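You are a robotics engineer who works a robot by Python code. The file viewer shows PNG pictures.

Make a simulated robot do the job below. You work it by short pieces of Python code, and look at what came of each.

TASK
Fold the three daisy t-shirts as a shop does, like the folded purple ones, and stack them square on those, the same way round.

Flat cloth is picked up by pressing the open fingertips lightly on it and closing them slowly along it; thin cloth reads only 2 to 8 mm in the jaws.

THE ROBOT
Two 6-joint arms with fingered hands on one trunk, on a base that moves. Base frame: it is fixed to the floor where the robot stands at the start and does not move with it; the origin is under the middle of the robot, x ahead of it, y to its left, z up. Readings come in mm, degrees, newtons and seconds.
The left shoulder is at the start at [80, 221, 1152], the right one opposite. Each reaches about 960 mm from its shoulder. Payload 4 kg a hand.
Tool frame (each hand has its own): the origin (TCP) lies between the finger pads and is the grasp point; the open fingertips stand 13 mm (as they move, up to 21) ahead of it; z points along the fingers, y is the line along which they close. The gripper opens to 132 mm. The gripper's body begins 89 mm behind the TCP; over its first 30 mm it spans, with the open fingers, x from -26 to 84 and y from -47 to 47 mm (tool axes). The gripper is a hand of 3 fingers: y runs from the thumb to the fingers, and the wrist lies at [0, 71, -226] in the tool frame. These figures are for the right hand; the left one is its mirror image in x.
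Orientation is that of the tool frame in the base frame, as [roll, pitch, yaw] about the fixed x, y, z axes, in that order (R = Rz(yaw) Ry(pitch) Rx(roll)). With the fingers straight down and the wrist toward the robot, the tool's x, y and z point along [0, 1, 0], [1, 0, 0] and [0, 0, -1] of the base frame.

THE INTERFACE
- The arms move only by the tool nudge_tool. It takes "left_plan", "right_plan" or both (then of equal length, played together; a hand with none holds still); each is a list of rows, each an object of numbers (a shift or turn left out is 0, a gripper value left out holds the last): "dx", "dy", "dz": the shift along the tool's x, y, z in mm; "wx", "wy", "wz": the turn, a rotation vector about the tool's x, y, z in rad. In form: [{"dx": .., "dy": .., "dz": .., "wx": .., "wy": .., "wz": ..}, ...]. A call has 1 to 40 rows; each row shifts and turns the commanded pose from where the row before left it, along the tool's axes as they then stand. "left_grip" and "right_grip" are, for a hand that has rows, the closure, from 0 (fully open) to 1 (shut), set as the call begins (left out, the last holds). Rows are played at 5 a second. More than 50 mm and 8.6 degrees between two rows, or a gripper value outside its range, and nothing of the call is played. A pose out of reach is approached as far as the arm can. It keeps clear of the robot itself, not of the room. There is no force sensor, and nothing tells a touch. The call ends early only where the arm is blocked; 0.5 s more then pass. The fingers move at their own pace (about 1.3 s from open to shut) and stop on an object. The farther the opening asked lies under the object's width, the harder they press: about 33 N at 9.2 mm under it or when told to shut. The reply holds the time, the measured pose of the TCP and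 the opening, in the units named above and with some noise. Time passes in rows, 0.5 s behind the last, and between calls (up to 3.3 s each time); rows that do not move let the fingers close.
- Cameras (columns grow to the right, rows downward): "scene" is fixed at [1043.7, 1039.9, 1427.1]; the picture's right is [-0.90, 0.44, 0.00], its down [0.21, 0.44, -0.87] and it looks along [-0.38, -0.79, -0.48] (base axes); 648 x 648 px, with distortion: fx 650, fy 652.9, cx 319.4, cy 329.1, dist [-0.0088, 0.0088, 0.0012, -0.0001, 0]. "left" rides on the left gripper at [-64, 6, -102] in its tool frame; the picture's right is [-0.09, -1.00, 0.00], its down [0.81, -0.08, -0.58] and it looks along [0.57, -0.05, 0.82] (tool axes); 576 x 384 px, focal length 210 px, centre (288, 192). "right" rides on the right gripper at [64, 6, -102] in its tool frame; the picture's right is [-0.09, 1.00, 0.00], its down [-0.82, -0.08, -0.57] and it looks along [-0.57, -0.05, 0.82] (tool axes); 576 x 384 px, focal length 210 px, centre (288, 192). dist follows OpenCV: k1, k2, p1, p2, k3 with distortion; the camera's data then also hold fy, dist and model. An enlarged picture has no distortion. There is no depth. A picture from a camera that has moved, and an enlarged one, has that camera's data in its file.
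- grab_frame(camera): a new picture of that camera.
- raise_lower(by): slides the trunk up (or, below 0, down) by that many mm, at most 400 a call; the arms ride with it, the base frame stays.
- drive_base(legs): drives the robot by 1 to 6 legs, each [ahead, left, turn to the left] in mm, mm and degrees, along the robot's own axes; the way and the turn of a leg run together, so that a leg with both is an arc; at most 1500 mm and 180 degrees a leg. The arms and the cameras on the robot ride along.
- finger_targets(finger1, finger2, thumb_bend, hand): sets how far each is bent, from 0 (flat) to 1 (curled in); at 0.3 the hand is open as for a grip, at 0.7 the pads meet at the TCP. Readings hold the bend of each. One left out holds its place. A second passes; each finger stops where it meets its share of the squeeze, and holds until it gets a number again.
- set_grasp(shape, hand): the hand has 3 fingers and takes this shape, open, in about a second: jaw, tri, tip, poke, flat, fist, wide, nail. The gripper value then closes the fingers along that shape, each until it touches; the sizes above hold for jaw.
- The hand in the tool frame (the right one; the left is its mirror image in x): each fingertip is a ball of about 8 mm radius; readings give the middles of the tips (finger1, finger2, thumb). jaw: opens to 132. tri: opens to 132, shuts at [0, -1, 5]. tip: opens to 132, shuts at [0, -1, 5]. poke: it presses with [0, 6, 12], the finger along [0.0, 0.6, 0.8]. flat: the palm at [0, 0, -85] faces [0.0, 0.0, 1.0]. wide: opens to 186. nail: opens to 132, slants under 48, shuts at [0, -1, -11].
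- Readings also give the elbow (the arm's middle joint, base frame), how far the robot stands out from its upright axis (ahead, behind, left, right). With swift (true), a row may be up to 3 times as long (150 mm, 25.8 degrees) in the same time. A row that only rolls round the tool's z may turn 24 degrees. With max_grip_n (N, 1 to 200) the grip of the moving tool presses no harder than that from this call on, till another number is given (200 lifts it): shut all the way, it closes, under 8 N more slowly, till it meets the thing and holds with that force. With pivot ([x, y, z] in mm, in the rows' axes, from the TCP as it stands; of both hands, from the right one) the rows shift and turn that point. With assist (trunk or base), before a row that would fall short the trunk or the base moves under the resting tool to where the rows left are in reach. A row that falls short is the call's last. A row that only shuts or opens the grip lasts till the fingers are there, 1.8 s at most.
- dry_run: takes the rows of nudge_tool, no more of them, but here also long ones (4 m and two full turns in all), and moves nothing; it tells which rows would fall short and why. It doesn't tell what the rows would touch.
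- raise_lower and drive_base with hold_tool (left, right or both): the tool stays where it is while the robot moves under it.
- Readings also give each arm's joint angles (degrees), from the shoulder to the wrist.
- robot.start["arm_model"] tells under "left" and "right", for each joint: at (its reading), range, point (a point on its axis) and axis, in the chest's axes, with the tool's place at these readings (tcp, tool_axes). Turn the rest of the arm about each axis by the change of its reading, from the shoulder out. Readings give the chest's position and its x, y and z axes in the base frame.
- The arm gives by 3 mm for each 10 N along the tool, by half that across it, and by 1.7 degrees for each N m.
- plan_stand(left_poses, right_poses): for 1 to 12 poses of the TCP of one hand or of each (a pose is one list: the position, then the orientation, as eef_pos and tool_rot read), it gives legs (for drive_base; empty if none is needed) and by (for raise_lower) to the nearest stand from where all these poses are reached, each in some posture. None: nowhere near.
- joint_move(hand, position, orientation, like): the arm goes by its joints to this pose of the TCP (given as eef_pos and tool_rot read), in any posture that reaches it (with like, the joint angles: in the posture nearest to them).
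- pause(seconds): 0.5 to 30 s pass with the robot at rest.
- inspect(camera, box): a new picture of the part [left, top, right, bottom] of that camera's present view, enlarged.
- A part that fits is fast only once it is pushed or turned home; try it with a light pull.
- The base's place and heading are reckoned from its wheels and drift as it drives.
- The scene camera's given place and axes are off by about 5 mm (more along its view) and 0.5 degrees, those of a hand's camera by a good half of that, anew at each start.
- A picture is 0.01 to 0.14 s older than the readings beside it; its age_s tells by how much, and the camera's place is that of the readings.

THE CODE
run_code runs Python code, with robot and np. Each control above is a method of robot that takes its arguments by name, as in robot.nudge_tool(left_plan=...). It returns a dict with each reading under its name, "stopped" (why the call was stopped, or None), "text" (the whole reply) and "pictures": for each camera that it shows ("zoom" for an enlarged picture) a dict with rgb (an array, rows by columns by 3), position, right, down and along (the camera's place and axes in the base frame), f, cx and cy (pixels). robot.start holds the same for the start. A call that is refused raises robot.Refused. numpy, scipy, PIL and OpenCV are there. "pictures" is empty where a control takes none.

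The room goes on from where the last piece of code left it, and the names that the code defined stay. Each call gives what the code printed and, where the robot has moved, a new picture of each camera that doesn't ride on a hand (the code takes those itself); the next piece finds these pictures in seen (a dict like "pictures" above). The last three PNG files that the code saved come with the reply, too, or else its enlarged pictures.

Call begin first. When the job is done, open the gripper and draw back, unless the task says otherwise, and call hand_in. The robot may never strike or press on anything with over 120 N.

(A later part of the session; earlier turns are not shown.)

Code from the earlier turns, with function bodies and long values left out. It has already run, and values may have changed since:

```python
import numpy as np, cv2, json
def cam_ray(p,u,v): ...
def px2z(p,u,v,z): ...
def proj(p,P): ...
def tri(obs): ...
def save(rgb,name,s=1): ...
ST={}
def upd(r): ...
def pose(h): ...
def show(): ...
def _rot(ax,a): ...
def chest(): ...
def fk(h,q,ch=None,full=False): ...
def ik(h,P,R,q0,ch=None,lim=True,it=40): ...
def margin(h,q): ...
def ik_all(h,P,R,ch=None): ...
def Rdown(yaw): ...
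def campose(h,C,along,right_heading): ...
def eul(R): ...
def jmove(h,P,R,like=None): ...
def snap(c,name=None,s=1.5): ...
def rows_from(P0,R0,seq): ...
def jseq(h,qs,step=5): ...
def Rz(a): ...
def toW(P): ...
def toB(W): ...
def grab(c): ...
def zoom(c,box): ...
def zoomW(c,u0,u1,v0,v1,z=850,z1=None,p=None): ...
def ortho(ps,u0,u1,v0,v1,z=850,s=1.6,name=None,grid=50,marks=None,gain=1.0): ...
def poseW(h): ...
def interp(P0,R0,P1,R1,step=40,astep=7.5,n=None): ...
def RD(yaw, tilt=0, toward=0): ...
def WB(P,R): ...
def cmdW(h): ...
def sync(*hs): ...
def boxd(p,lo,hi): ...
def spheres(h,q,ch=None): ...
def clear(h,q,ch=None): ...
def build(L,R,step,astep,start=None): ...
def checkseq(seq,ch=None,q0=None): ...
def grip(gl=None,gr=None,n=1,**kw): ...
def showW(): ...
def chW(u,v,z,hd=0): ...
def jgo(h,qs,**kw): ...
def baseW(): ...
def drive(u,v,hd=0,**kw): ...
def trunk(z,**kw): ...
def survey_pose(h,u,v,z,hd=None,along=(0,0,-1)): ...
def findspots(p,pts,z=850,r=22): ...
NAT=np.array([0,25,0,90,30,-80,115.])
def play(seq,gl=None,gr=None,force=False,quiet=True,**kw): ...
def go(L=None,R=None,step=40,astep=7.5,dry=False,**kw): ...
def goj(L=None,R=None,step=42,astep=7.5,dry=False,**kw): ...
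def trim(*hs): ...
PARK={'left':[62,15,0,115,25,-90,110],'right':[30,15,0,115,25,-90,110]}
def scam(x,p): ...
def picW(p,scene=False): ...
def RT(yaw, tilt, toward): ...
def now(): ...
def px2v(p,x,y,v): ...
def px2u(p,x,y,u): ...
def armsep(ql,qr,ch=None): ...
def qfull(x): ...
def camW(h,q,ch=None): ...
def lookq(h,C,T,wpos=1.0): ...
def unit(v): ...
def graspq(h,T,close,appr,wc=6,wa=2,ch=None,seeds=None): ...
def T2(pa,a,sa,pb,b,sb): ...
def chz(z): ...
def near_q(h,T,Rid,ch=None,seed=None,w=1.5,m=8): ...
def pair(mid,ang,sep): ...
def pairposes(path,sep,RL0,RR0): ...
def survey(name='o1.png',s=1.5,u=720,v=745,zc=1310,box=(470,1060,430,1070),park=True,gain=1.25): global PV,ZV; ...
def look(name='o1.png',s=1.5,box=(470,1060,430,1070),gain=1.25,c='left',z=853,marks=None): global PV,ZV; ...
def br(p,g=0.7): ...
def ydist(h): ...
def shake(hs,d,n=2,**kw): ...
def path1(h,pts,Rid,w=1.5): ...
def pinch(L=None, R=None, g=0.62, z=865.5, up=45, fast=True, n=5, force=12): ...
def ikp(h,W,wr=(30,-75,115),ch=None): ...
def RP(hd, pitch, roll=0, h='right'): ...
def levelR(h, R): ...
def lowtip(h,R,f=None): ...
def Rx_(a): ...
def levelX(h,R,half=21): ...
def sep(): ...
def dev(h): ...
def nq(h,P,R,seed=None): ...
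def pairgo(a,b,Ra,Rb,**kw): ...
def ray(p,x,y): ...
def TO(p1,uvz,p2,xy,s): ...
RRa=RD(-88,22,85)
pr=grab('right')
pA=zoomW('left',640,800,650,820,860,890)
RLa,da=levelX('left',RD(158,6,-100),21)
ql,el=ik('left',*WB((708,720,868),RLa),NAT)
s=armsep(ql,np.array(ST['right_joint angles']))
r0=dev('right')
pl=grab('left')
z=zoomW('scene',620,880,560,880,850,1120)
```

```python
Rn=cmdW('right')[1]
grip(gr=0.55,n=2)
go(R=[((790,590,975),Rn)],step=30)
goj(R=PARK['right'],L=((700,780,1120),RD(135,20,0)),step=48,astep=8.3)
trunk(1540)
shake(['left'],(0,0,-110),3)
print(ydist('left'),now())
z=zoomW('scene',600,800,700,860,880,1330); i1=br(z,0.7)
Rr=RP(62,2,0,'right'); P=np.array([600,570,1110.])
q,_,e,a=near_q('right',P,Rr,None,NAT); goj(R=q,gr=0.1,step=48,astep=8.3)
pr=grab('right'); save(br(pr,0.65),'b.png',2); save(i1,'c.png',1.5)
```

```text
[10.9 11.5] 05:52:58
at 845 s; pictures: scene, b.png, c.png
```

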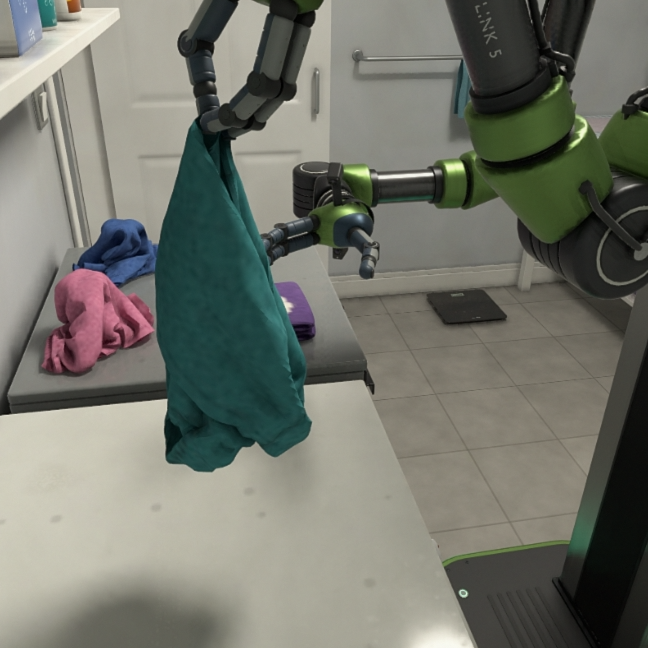

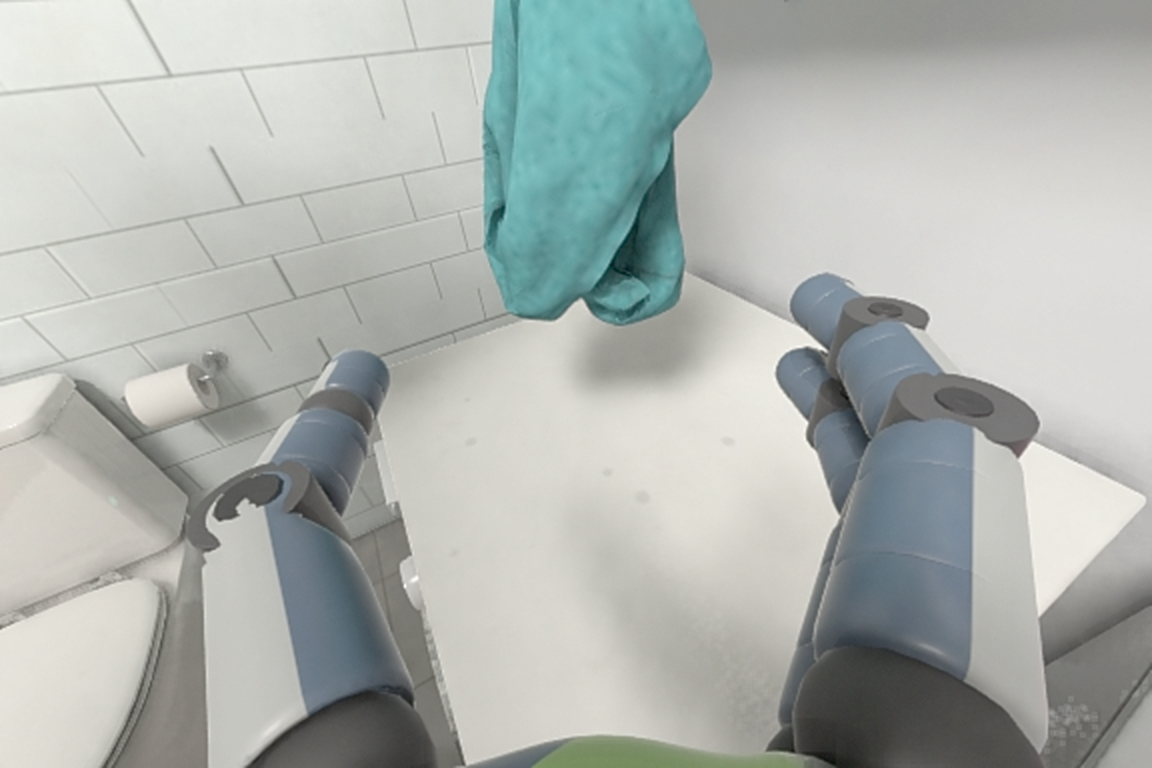

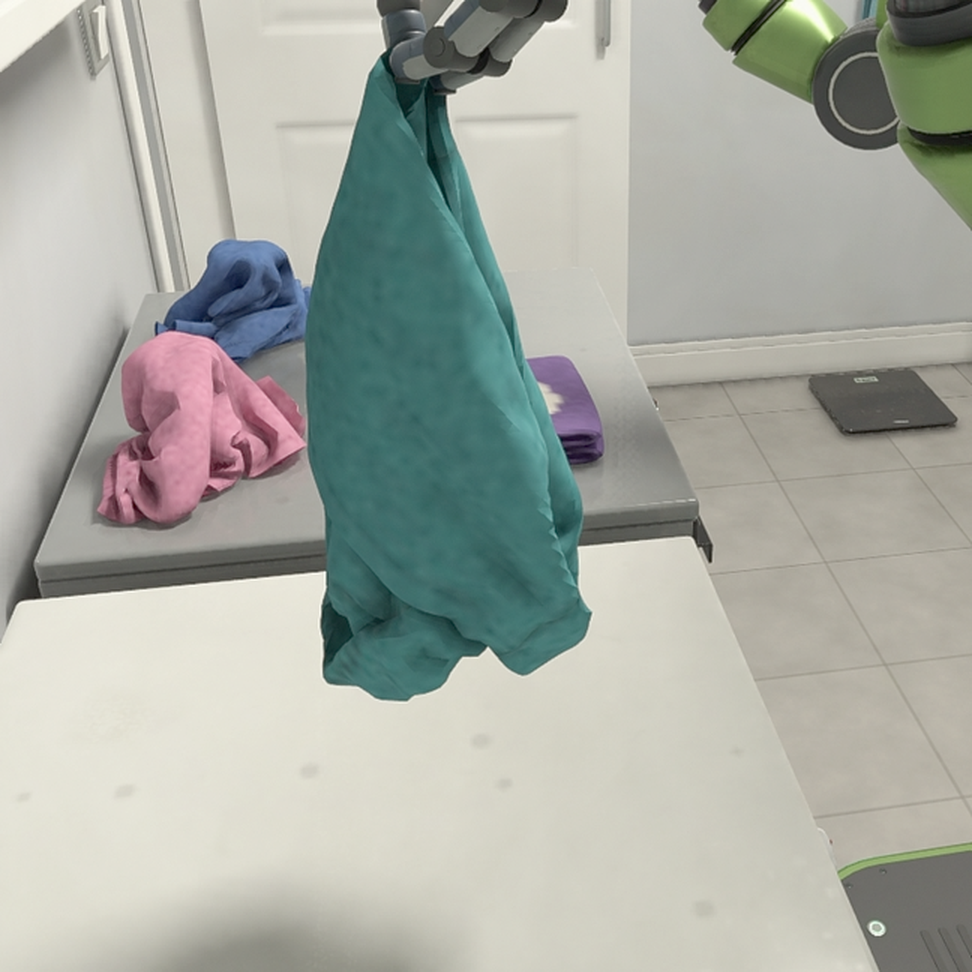

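```python
goj(R=PARK['right'],step=48,astep=8.3)
P0=cmdW('left')[0]; print(P0)
pp=path1('left',[(690,780,1310),(690,780,1310)],[RD(100,30,0),RD(60,35,-20)])
go(L=pp,astep=8)
showW()
z=zoomW('scene',600,800,700,860,930,1330); save(br(z,0.7),'c.png',1.6); print(now())
```

```text
[ 701.9  779.5 1318.7]
left [ 690.8  779.7 1311. ] cmd [ 690.  780. 1310.] yaw 76 z [ 76. -19. -62.] gap 3.5 q [  17.   18.  128.   64. -107.   81.]
right [ 654.4   76.8 1179.3] cmd [ 655.    78.5 1178.1] yaw -142 z [ 28. -42. -86.] gap 119.2 q [ 31.  14. 116.  26. -90. 109.]
t 851.4 base [ 94.  557.2] 0.1 chest z 1537.1
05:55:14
at 852 s; pictures: scene, c.png
```

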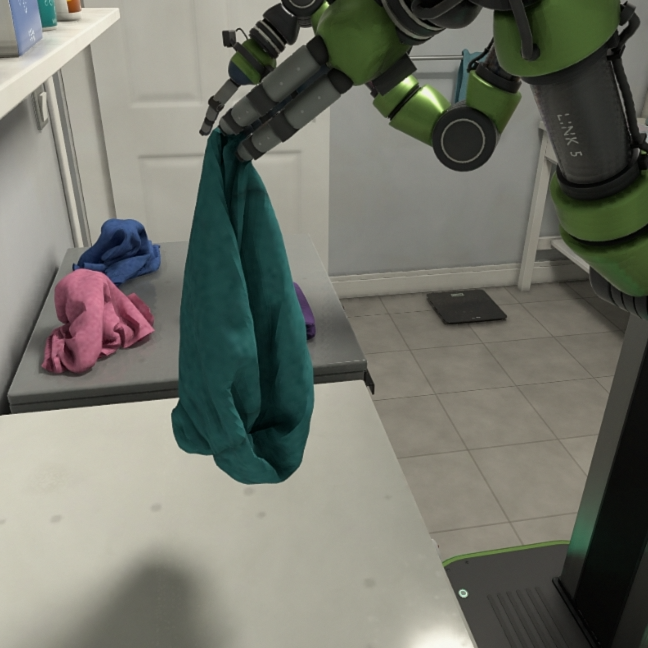

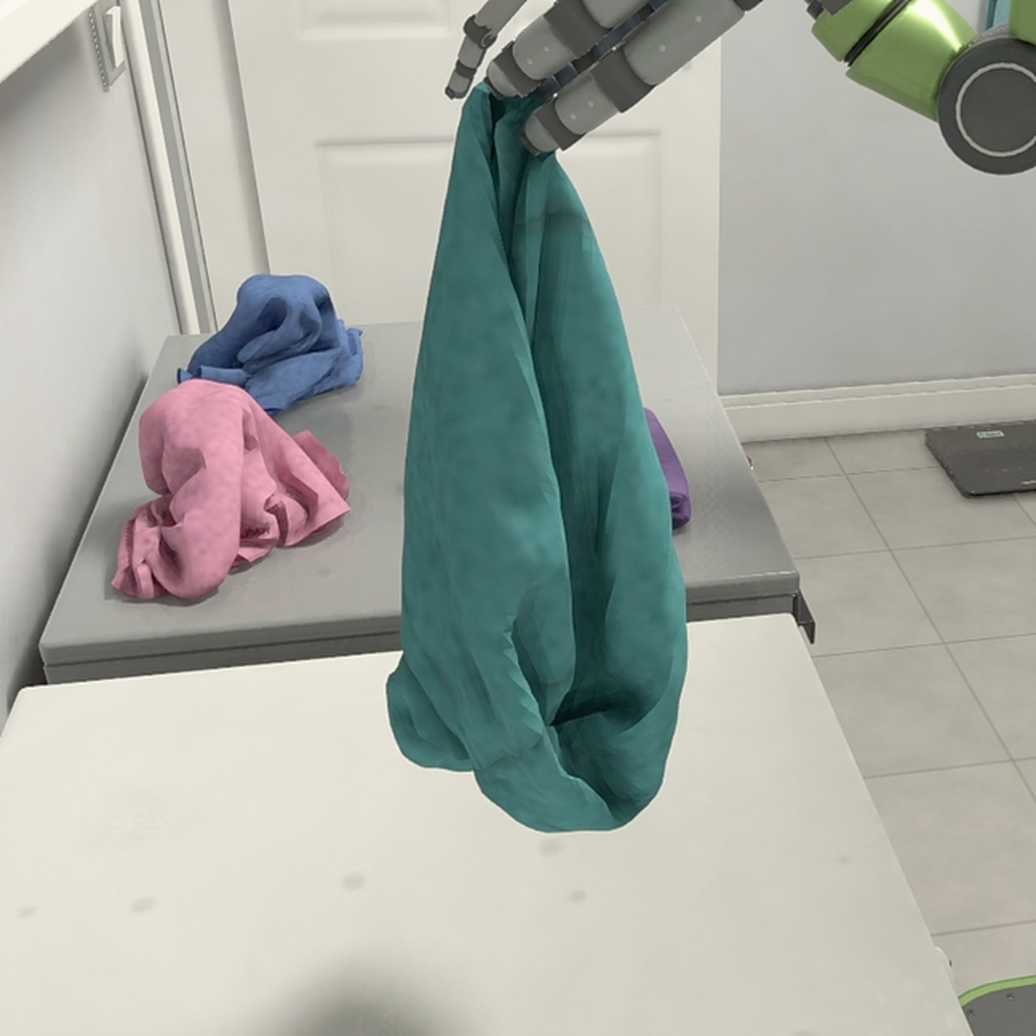

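```python
pts=[(690,880,1290),(690,900,1210),(705,800,1080),(720,680,960),(730,600,895)]
pp=path1('left',pts,[RD(70,35,-20),RD(70,30,-20),RD(70,22,-20),RD(70,15,-20),RD(70,12,-20)])
go(L=pp,step=45,astep=8)
Rn=cmdW('left')[1]
grip(gl=0.55,n=2)
go(L=[((735,575,965),Rn)],step=30)
trunk(1470)
survey(u=720,v=745,box=(540,900,540,1000),s=2.5)
print(now())
```

```text
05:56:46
at 863 s; pictures: scene, o1.png
```

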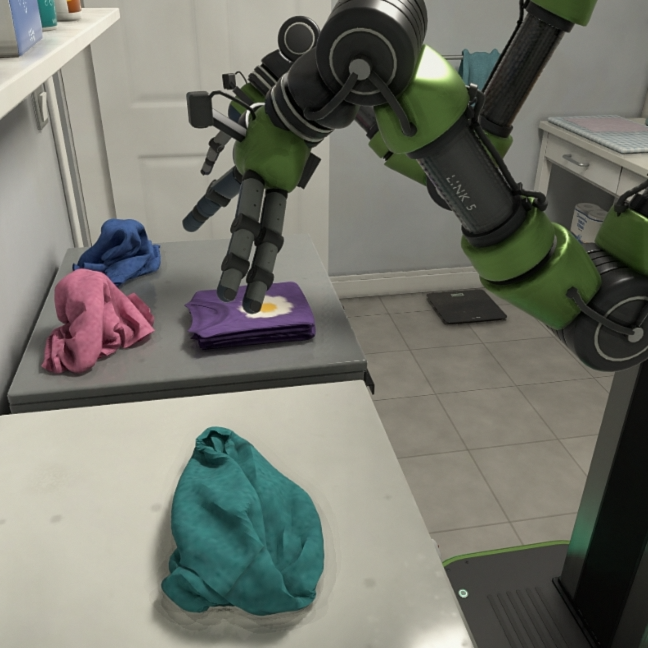

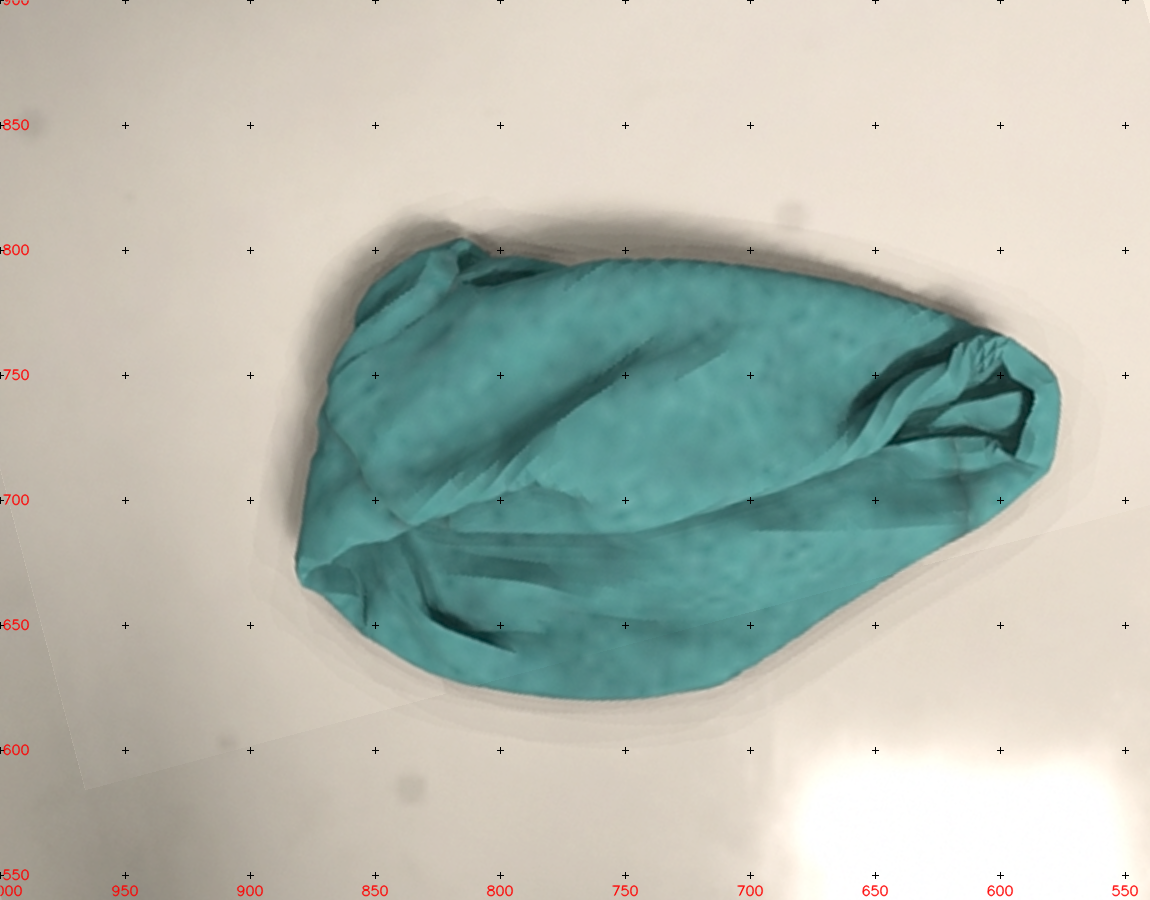

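```python
pA=zoomW('left',600,820,560,900,860,900)
pB=zoomW('scene',610,810,570,880,850,910)
save(br(pA,0.65),'a.png',1.6); save(br(pB,0.65),'b.png',1.5)
```

```text
at 863 s; pictures: a.png, b.png
```

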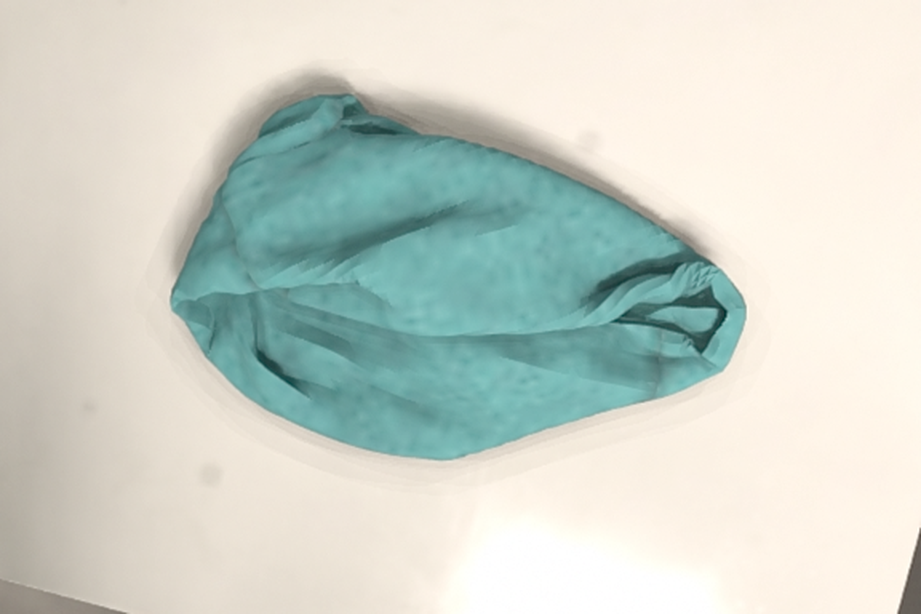

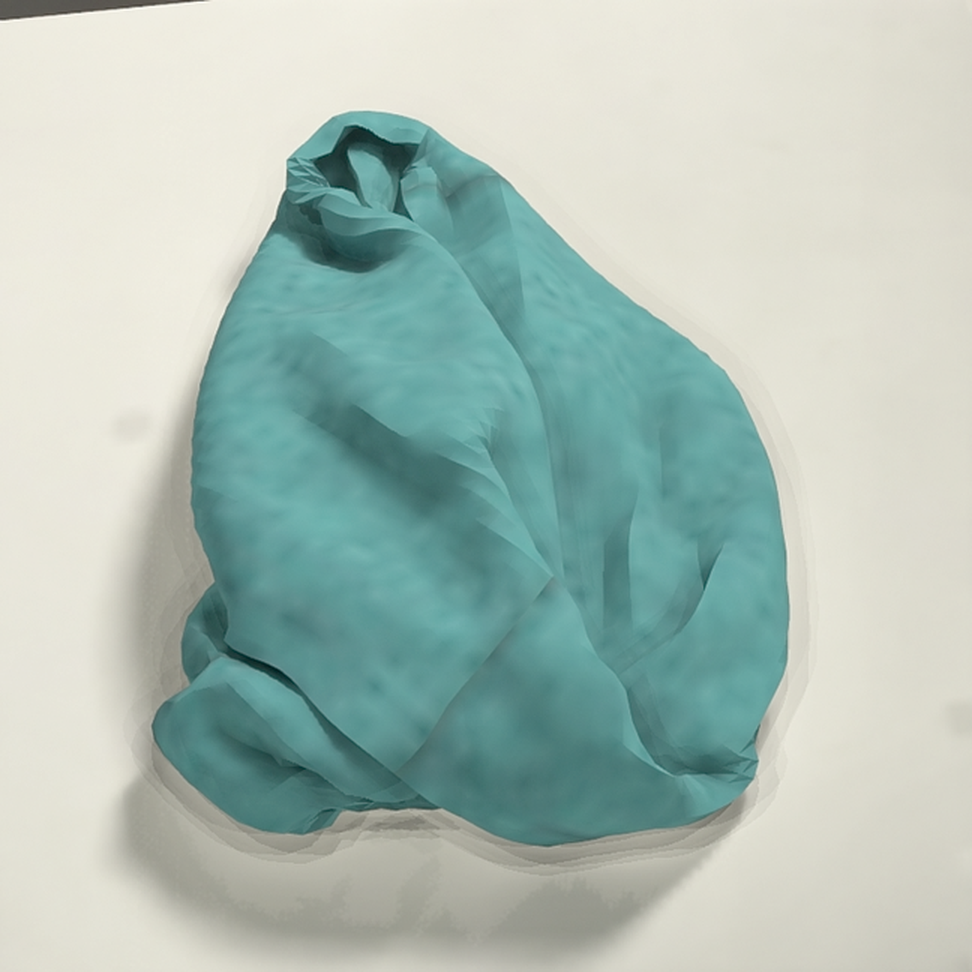

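```python
a=T2(pA,(257,286),1.6,pB,(552,578),1.5)
b=T2(pA,(360,281),1.6,pB,(490,445),1.5)
c=T2(pA,(658,386),1.6,pB,(497,177),1.5)
d=T2(pA,(306,396),1.6,pB,(725,543),1.5)
e=T2(pA,(622,317),1.6,pB,(413,220),1.5)
print(px2z(pA,440/1.6,335/1.6,900),px2z(pA,440/1.6,440/1.6,885))
```

```text
[692.8 824.9 915.6] [2.1, 2.1]
[706.2 778.5 918.9] [3.6, 3.6]
[692.7 621.6 883.8] [3.6, 3.6]
[642.8 792.9 884.8] [2.5, 2.5]
[721.6 650.8 894.2] [3.7, 3.7]
[693.8 735.6 900. ] [641.4 721.5 885. ]
at 863 s; pictures: none, as the robot has not moved
```

```python
upd(robot.set_grasp(shape='jaw',hand='left'))
trunk(1380)
RLa=RD(160,12,-80); RRa,dep=levelX('right',RD(-70,38,25),26)
ql,el=ik('left',*WB((712,765,905),RLa),NAT); qr,er=ik('right',*WB((645,705,878),RRa),NAT); s=armsep(ql,qr); print(el,er,s); assert s[0]>5
pinch(L=(712,765,RLa,903),R=(645,705,RRa,876),g=0.66,up=55,n=4,force=18)
go(L=[((735,765,945),RLa),((815,760,925),RD(145,10,-40))],R=[((630,705,900),RRa),((580,705,890),RRa)],step=25)
print(sep(),dev('left'),dev('right'),ydist('left'),ydist('right'),now())
pl=grab('left'); pr=grab('right')
save(np.hstack([br(pl,0.7),br(pr,0.7)]),'a.png',1.4)
z=zoomW('scene',570,840,580,900,850,920); save(br(z,0.65),'c.png',1.4)
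```

```text
5.8680408022607995e-08 2.7942993730397836e-05 (25, 'hand/cam')
left [712.  764.9 904.7] [23.2 23.4] 5.5
right [644.7 704.2 878. ] [25.3 27.9] 8.7
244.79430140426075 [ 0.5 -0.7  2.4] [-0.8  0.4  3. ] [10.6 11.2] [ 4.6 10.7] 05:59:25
at 877 s; pictures: scene, a.png, c.png
```

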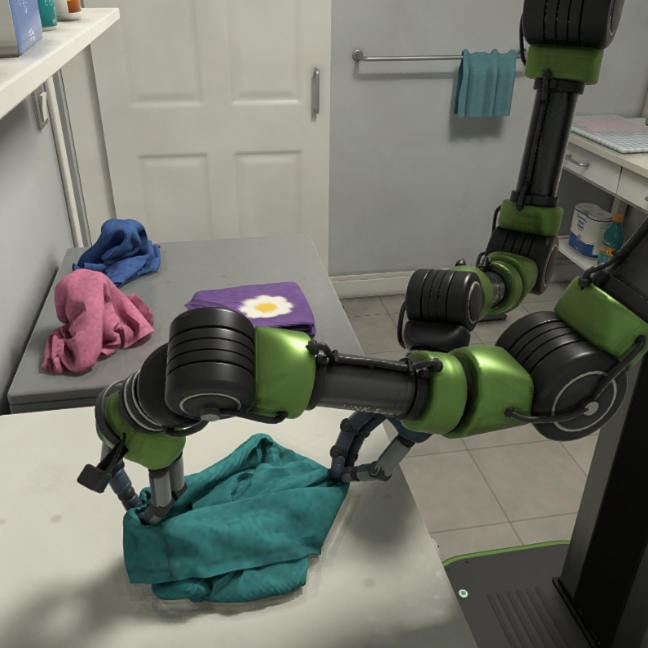

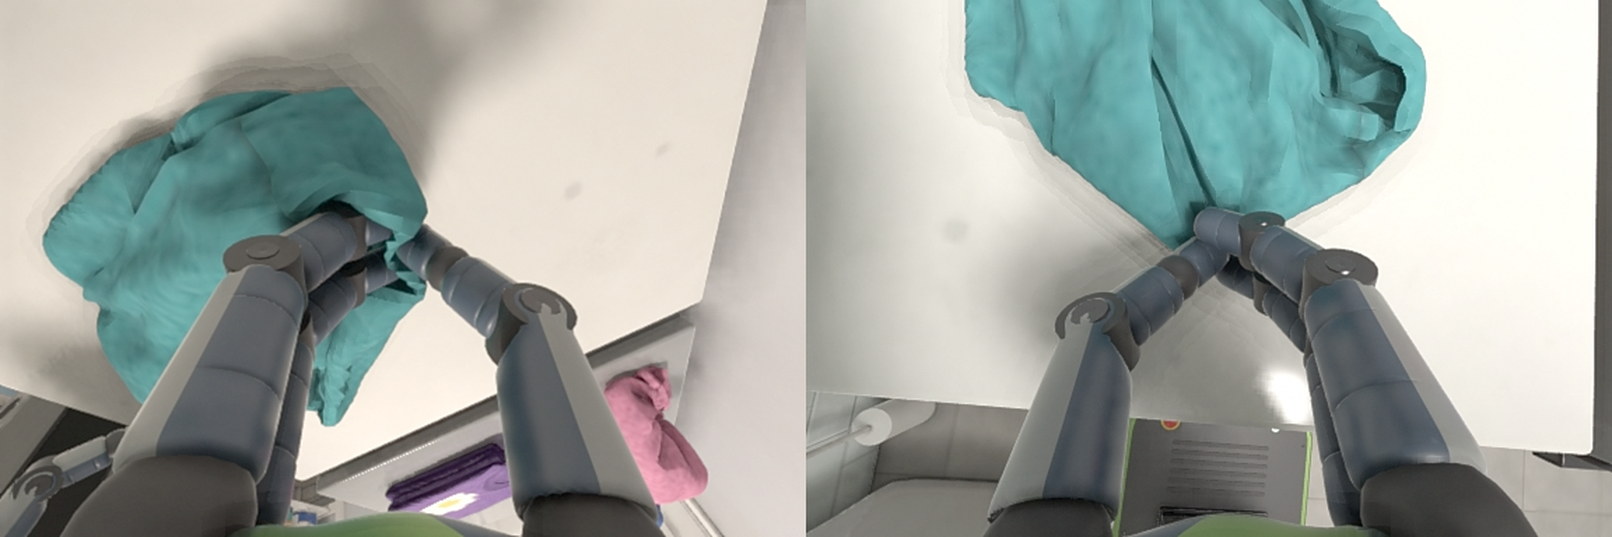

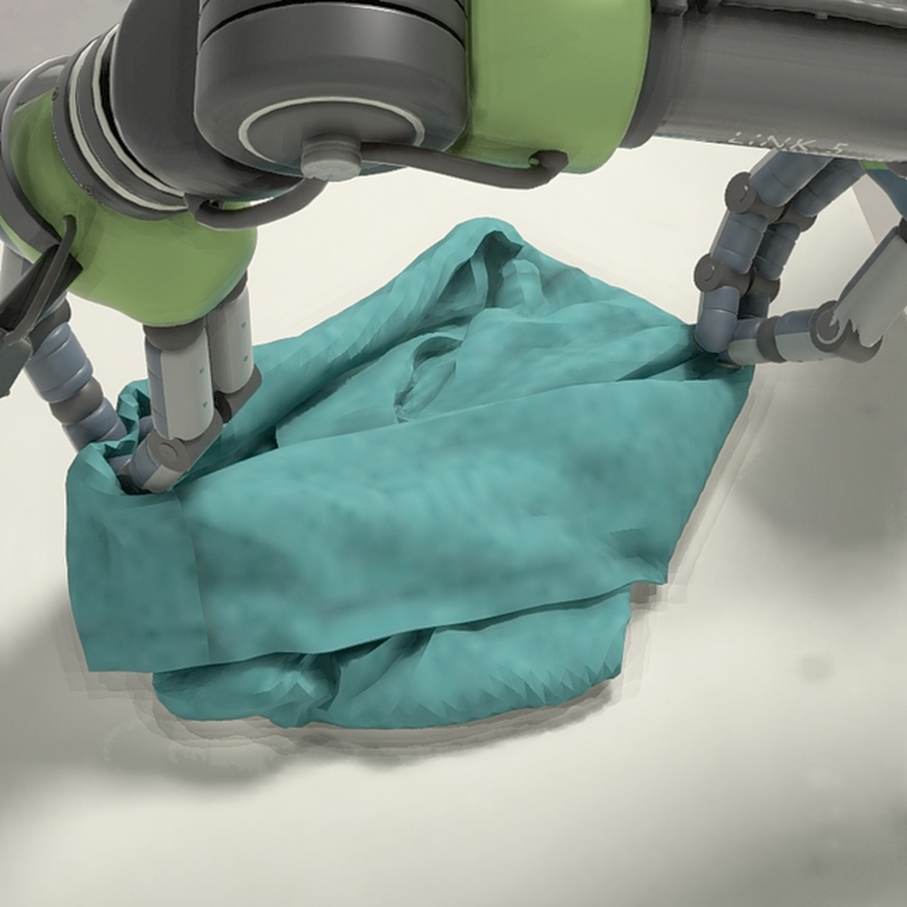

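```python
pB=zoomW('scene',650,780,630,760,860,890)
go(R=[((578,705,876),RRa)],step=20)
grip(gr=0.6,n=2)
go(R=[((572,690,950),RRa)],step=30)
goj(R=((660,660,970),RD(-75,28,25)),gr=0.1)
pr=grab('right'); pA=zoomW('right',650,790,610,770,860,890)
ortho([pr,pA],600,830,570,820,z=875,s=4.2,name='o1.png',grid=25,gain=1.5)
pB=zoomW('scene',650,780,630,760,860,890)
save(br(pA,0.65),'a.png',1.6); save(br(pB,0.65),'b.png',1.3); print(now())
```

```text
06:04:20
at 883 s; pictures: scene, o1.png, a.png, b.png
```

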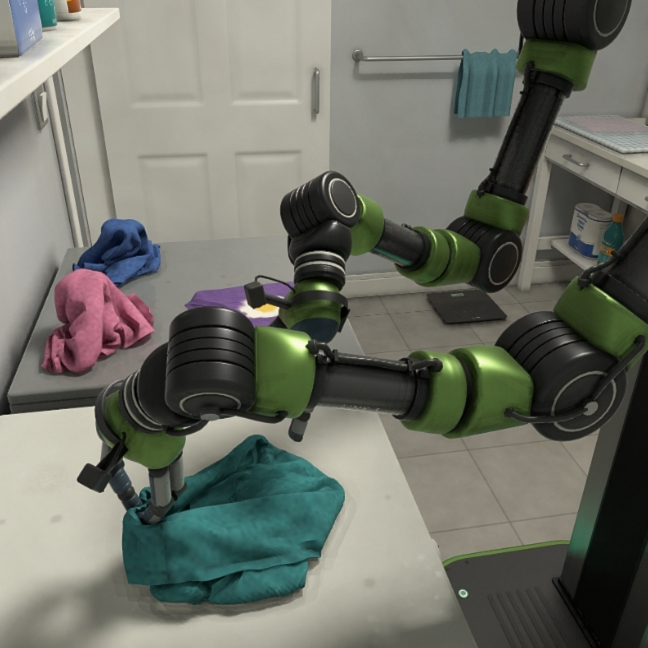

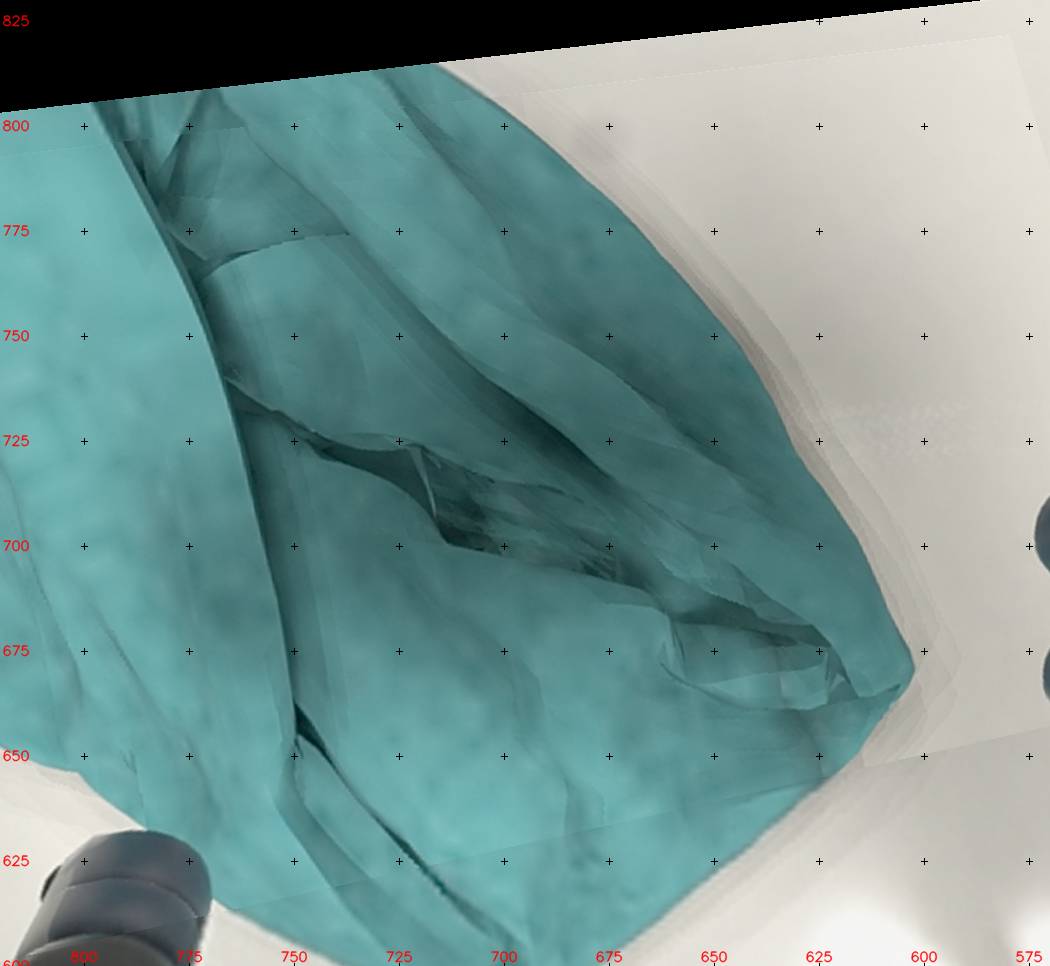

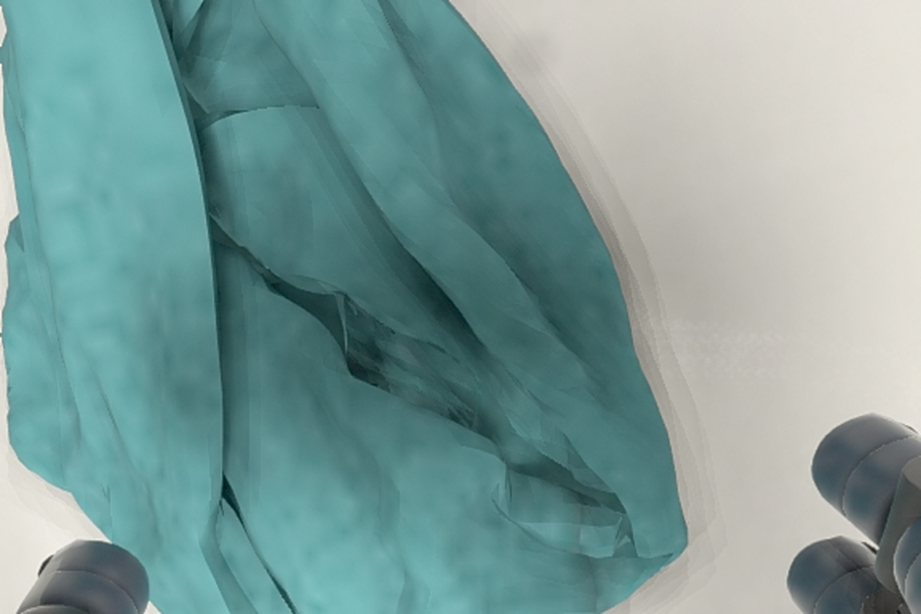

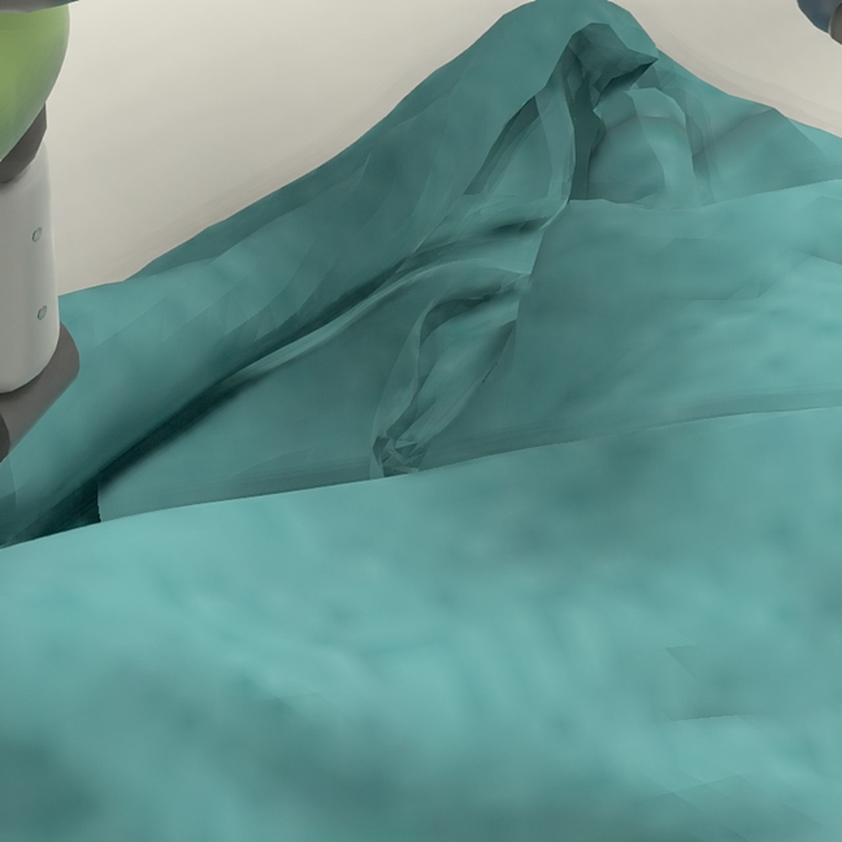

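```python
T2(pA,(318,107),1.6,pB,(100,478),1.3)
T2(pA,(345,296),1.6,pB,(378,440),1.3)
T2(pA,(345,296),1.6,pB,(422,325),1.3)
T2(pA,(350,372),1.6,pB,(517,320),1.3)
goj(R=((700,700,950),RD(-60,25,35)))
pC=zoomW('right',690,790,690,780,860,890)
save(br(pC,0.65),'a.png',1.6)
```

```text
[764.8 728.7 895.6] [0.2, 0.2]
[720.8 716.5 884.9] [0.4, 0.4]
[714.3 710.4 903.7] [2.7, 2.7]
[697.4 707.  898.7] [1.3, 1.3]
at 884 s; pictures: scene, a.png
```

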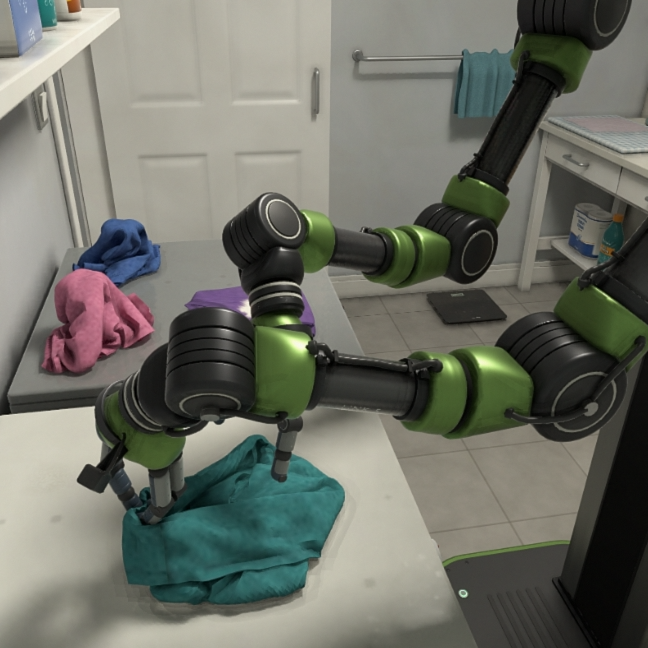

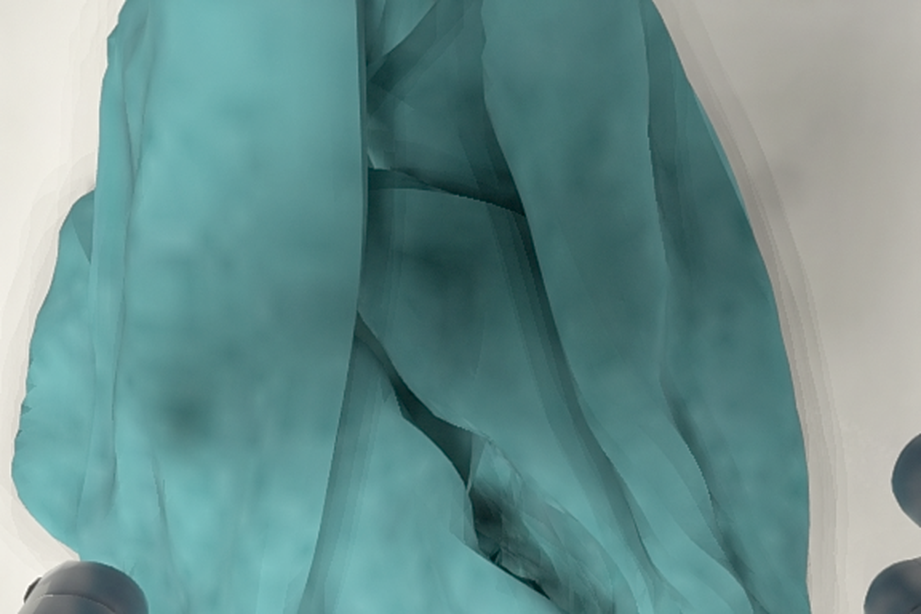

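```python
RLn=cmdW('left')[1]
go(L=[((835,765,900),RLn)],R=[((640,620,990),RD(-70,25,25))],step=30)
grip(gl=0.58,n=2)
go(L=[((845,765,970),RLn)],step=30)
RLa=RD(162,0,0)
goj(L=((745,738,950),RLa),gl=0.72)
pl=grab('left'); ortho([pl],680,820,670,810,z=890,s=6,name='o1.png',grid=10,gain=1.5)
z=zoomW('scene',660,800,660,800,860,930); save(br(z,0.65),'b.png',1.3); print(now())
```

```text
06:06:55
at 890 s; pictures: scene, o1.png, b.png
```

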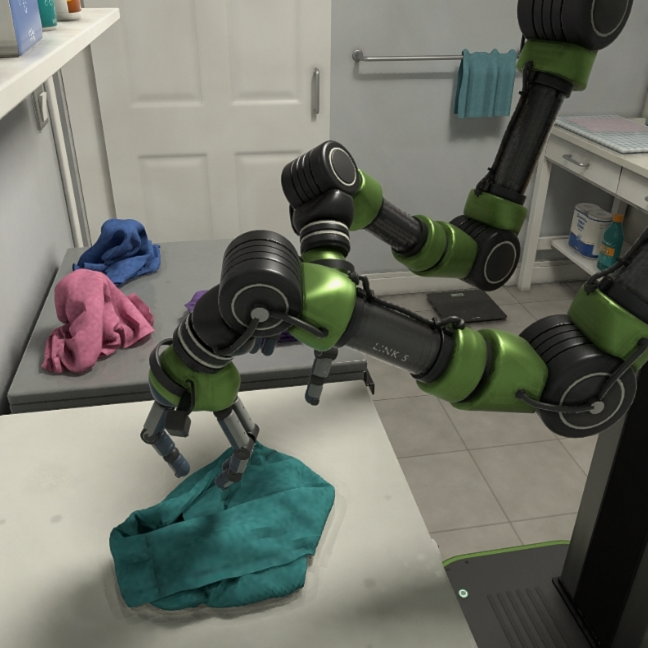

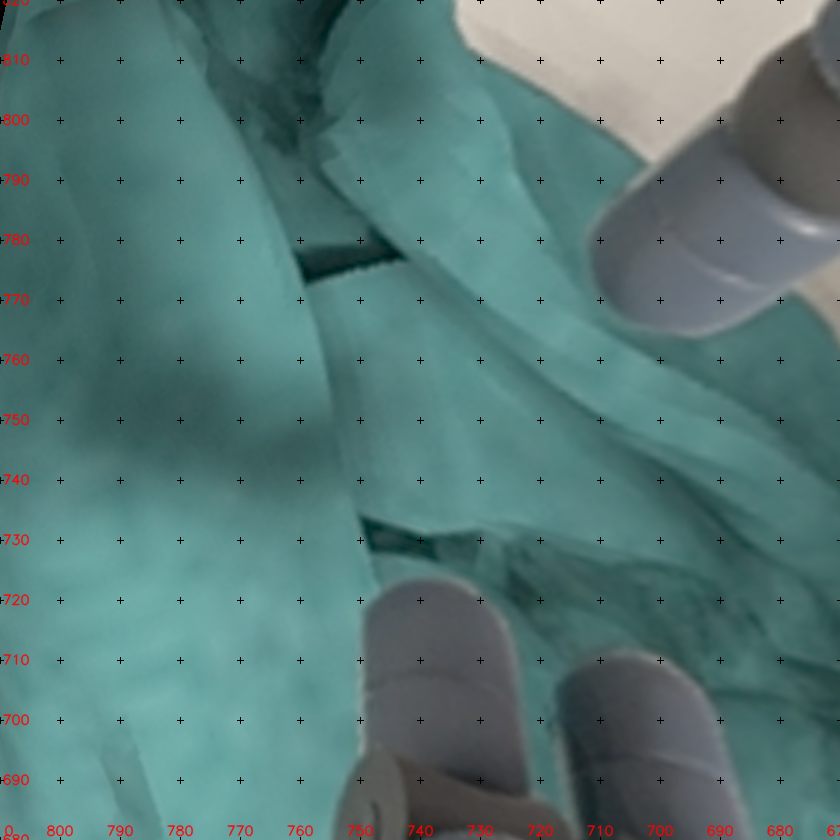

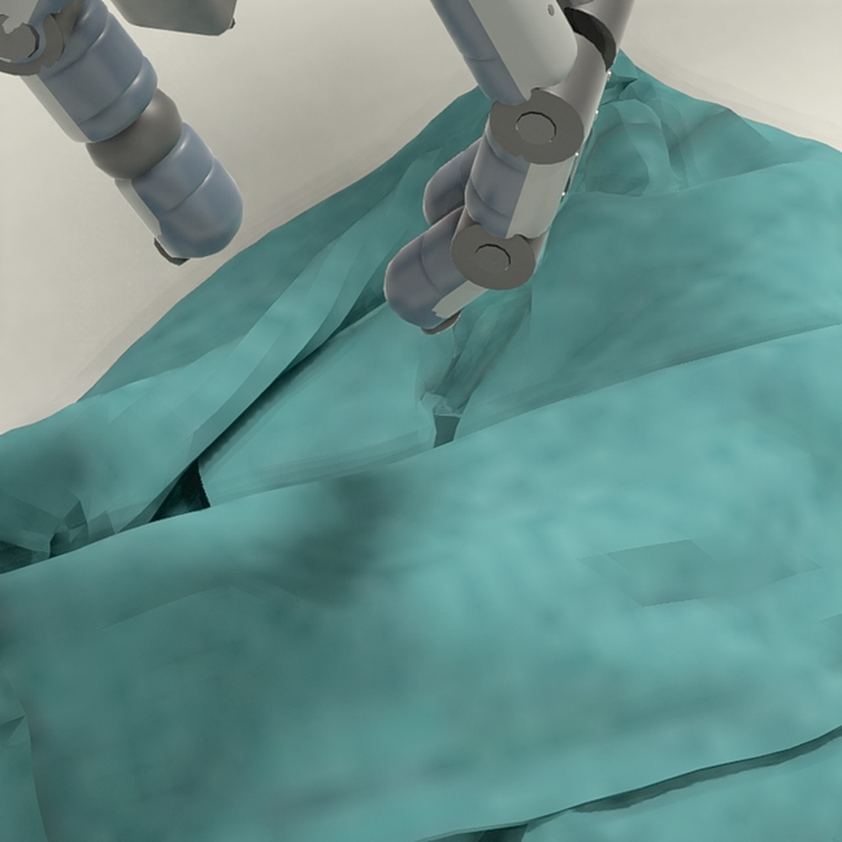

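```python
q,RLa,e,a=near_q('left',(748,738,888),RD(172,5,-90)); print(q,e,a)
go(L=[((748,738,915),RLa),((748,738,887),RLa)],step=15,gl=0.8)
pl=grab('left'); save(br(pl,0.7),'a.png',1.5)
grip(gl=1.0,n=4,max_grip_n=18)
print(ydist('left'))
go(L=[((745,730,930),RLa),((735,700,1000),RD(160,5,0))],step=25)
print(ydist('left'),now())
pl=grab('left'); save(br(pl,0.7),'b.png',1.5)
z=zoomW('scene',600,850,600,860,850,1020); save(br(z,0.7),'c.png',1.3)
```

```text
[  0.3  20.    0.   87.6  17.4 -67.5 164. ] 0.0006574922917513523 9.159242432739358
[14.8 14.4]
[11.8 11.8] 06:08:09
at 895 s; pictures: scene, a.png, b.png, c.png
```

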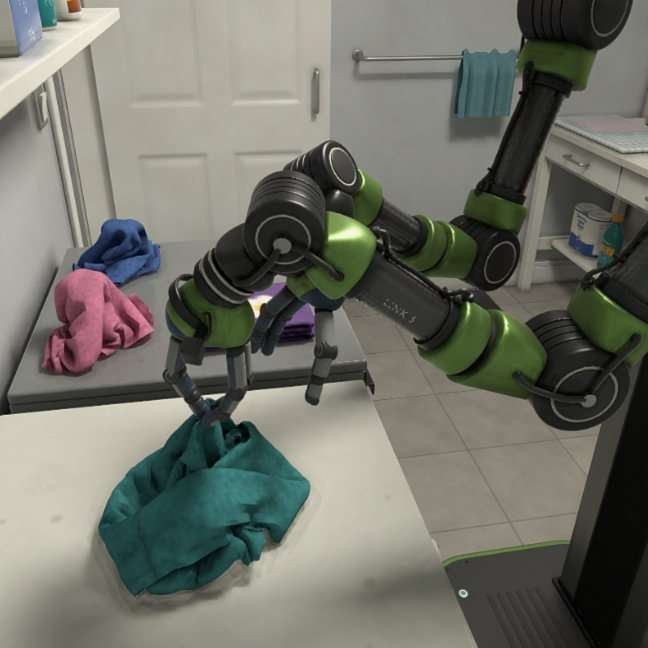

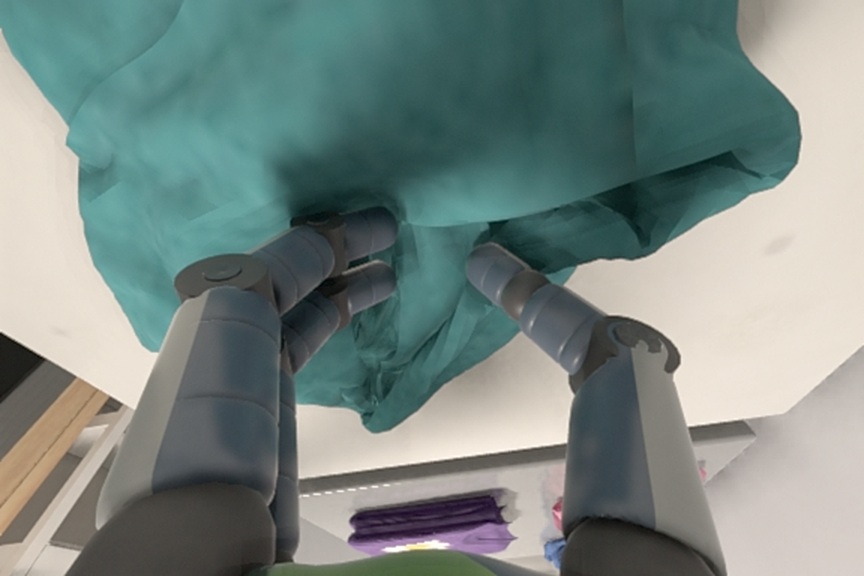

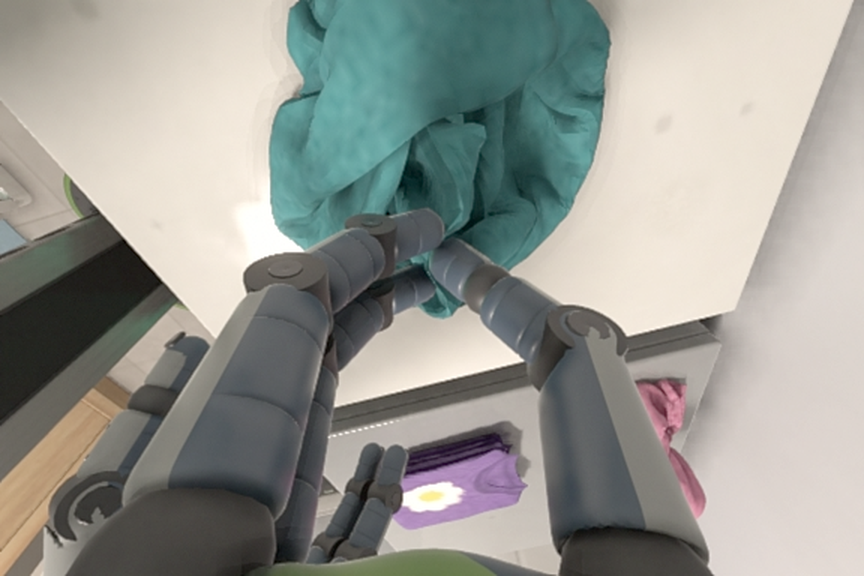

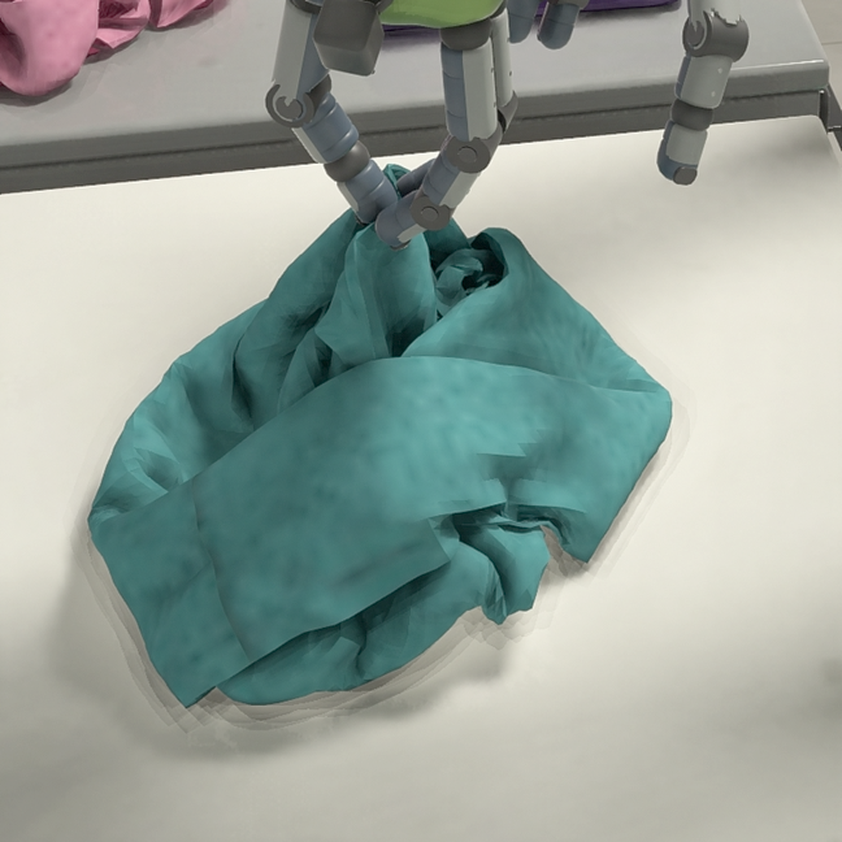

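```python
goj(R=PARK['right'],L=((700,760,1170),RD(135,22,0)),step=45,astep=8.3)
trunk(1560)
z=zoomW('scene',600,800,700,860,880,1360); i1=br(z,0.7)
shake(['left'],(0,0,-110),3)
print(ydist('left'),now()); showW()
z=zoomW('scene',600,800,700,860,880,1360); save(np.hstack([i1,br(z,0.7)]),'c.png',1.2)
```

```text
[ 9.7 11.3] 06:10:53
left [ 699.8  758.6 1350.7] cmd [ 699.8  759.3 1350.3] yaw 133 z [ 38.  -0. -93.] gap 0.0 q [   4.   28.  126.   31. -102.  146.]
right [ 656.5   78.2 1199.3] cmd [ 657.1   77.1 1198.2] yaw -142 z [ 27. -41. -87.] gap 116.9 q [ 30.  15. 116.  25. -91. 110.]
t 905.6 base [ 94.  557.2] 0.1 chest z 1560.9
at 907 s; pictures: scene, c.png
```

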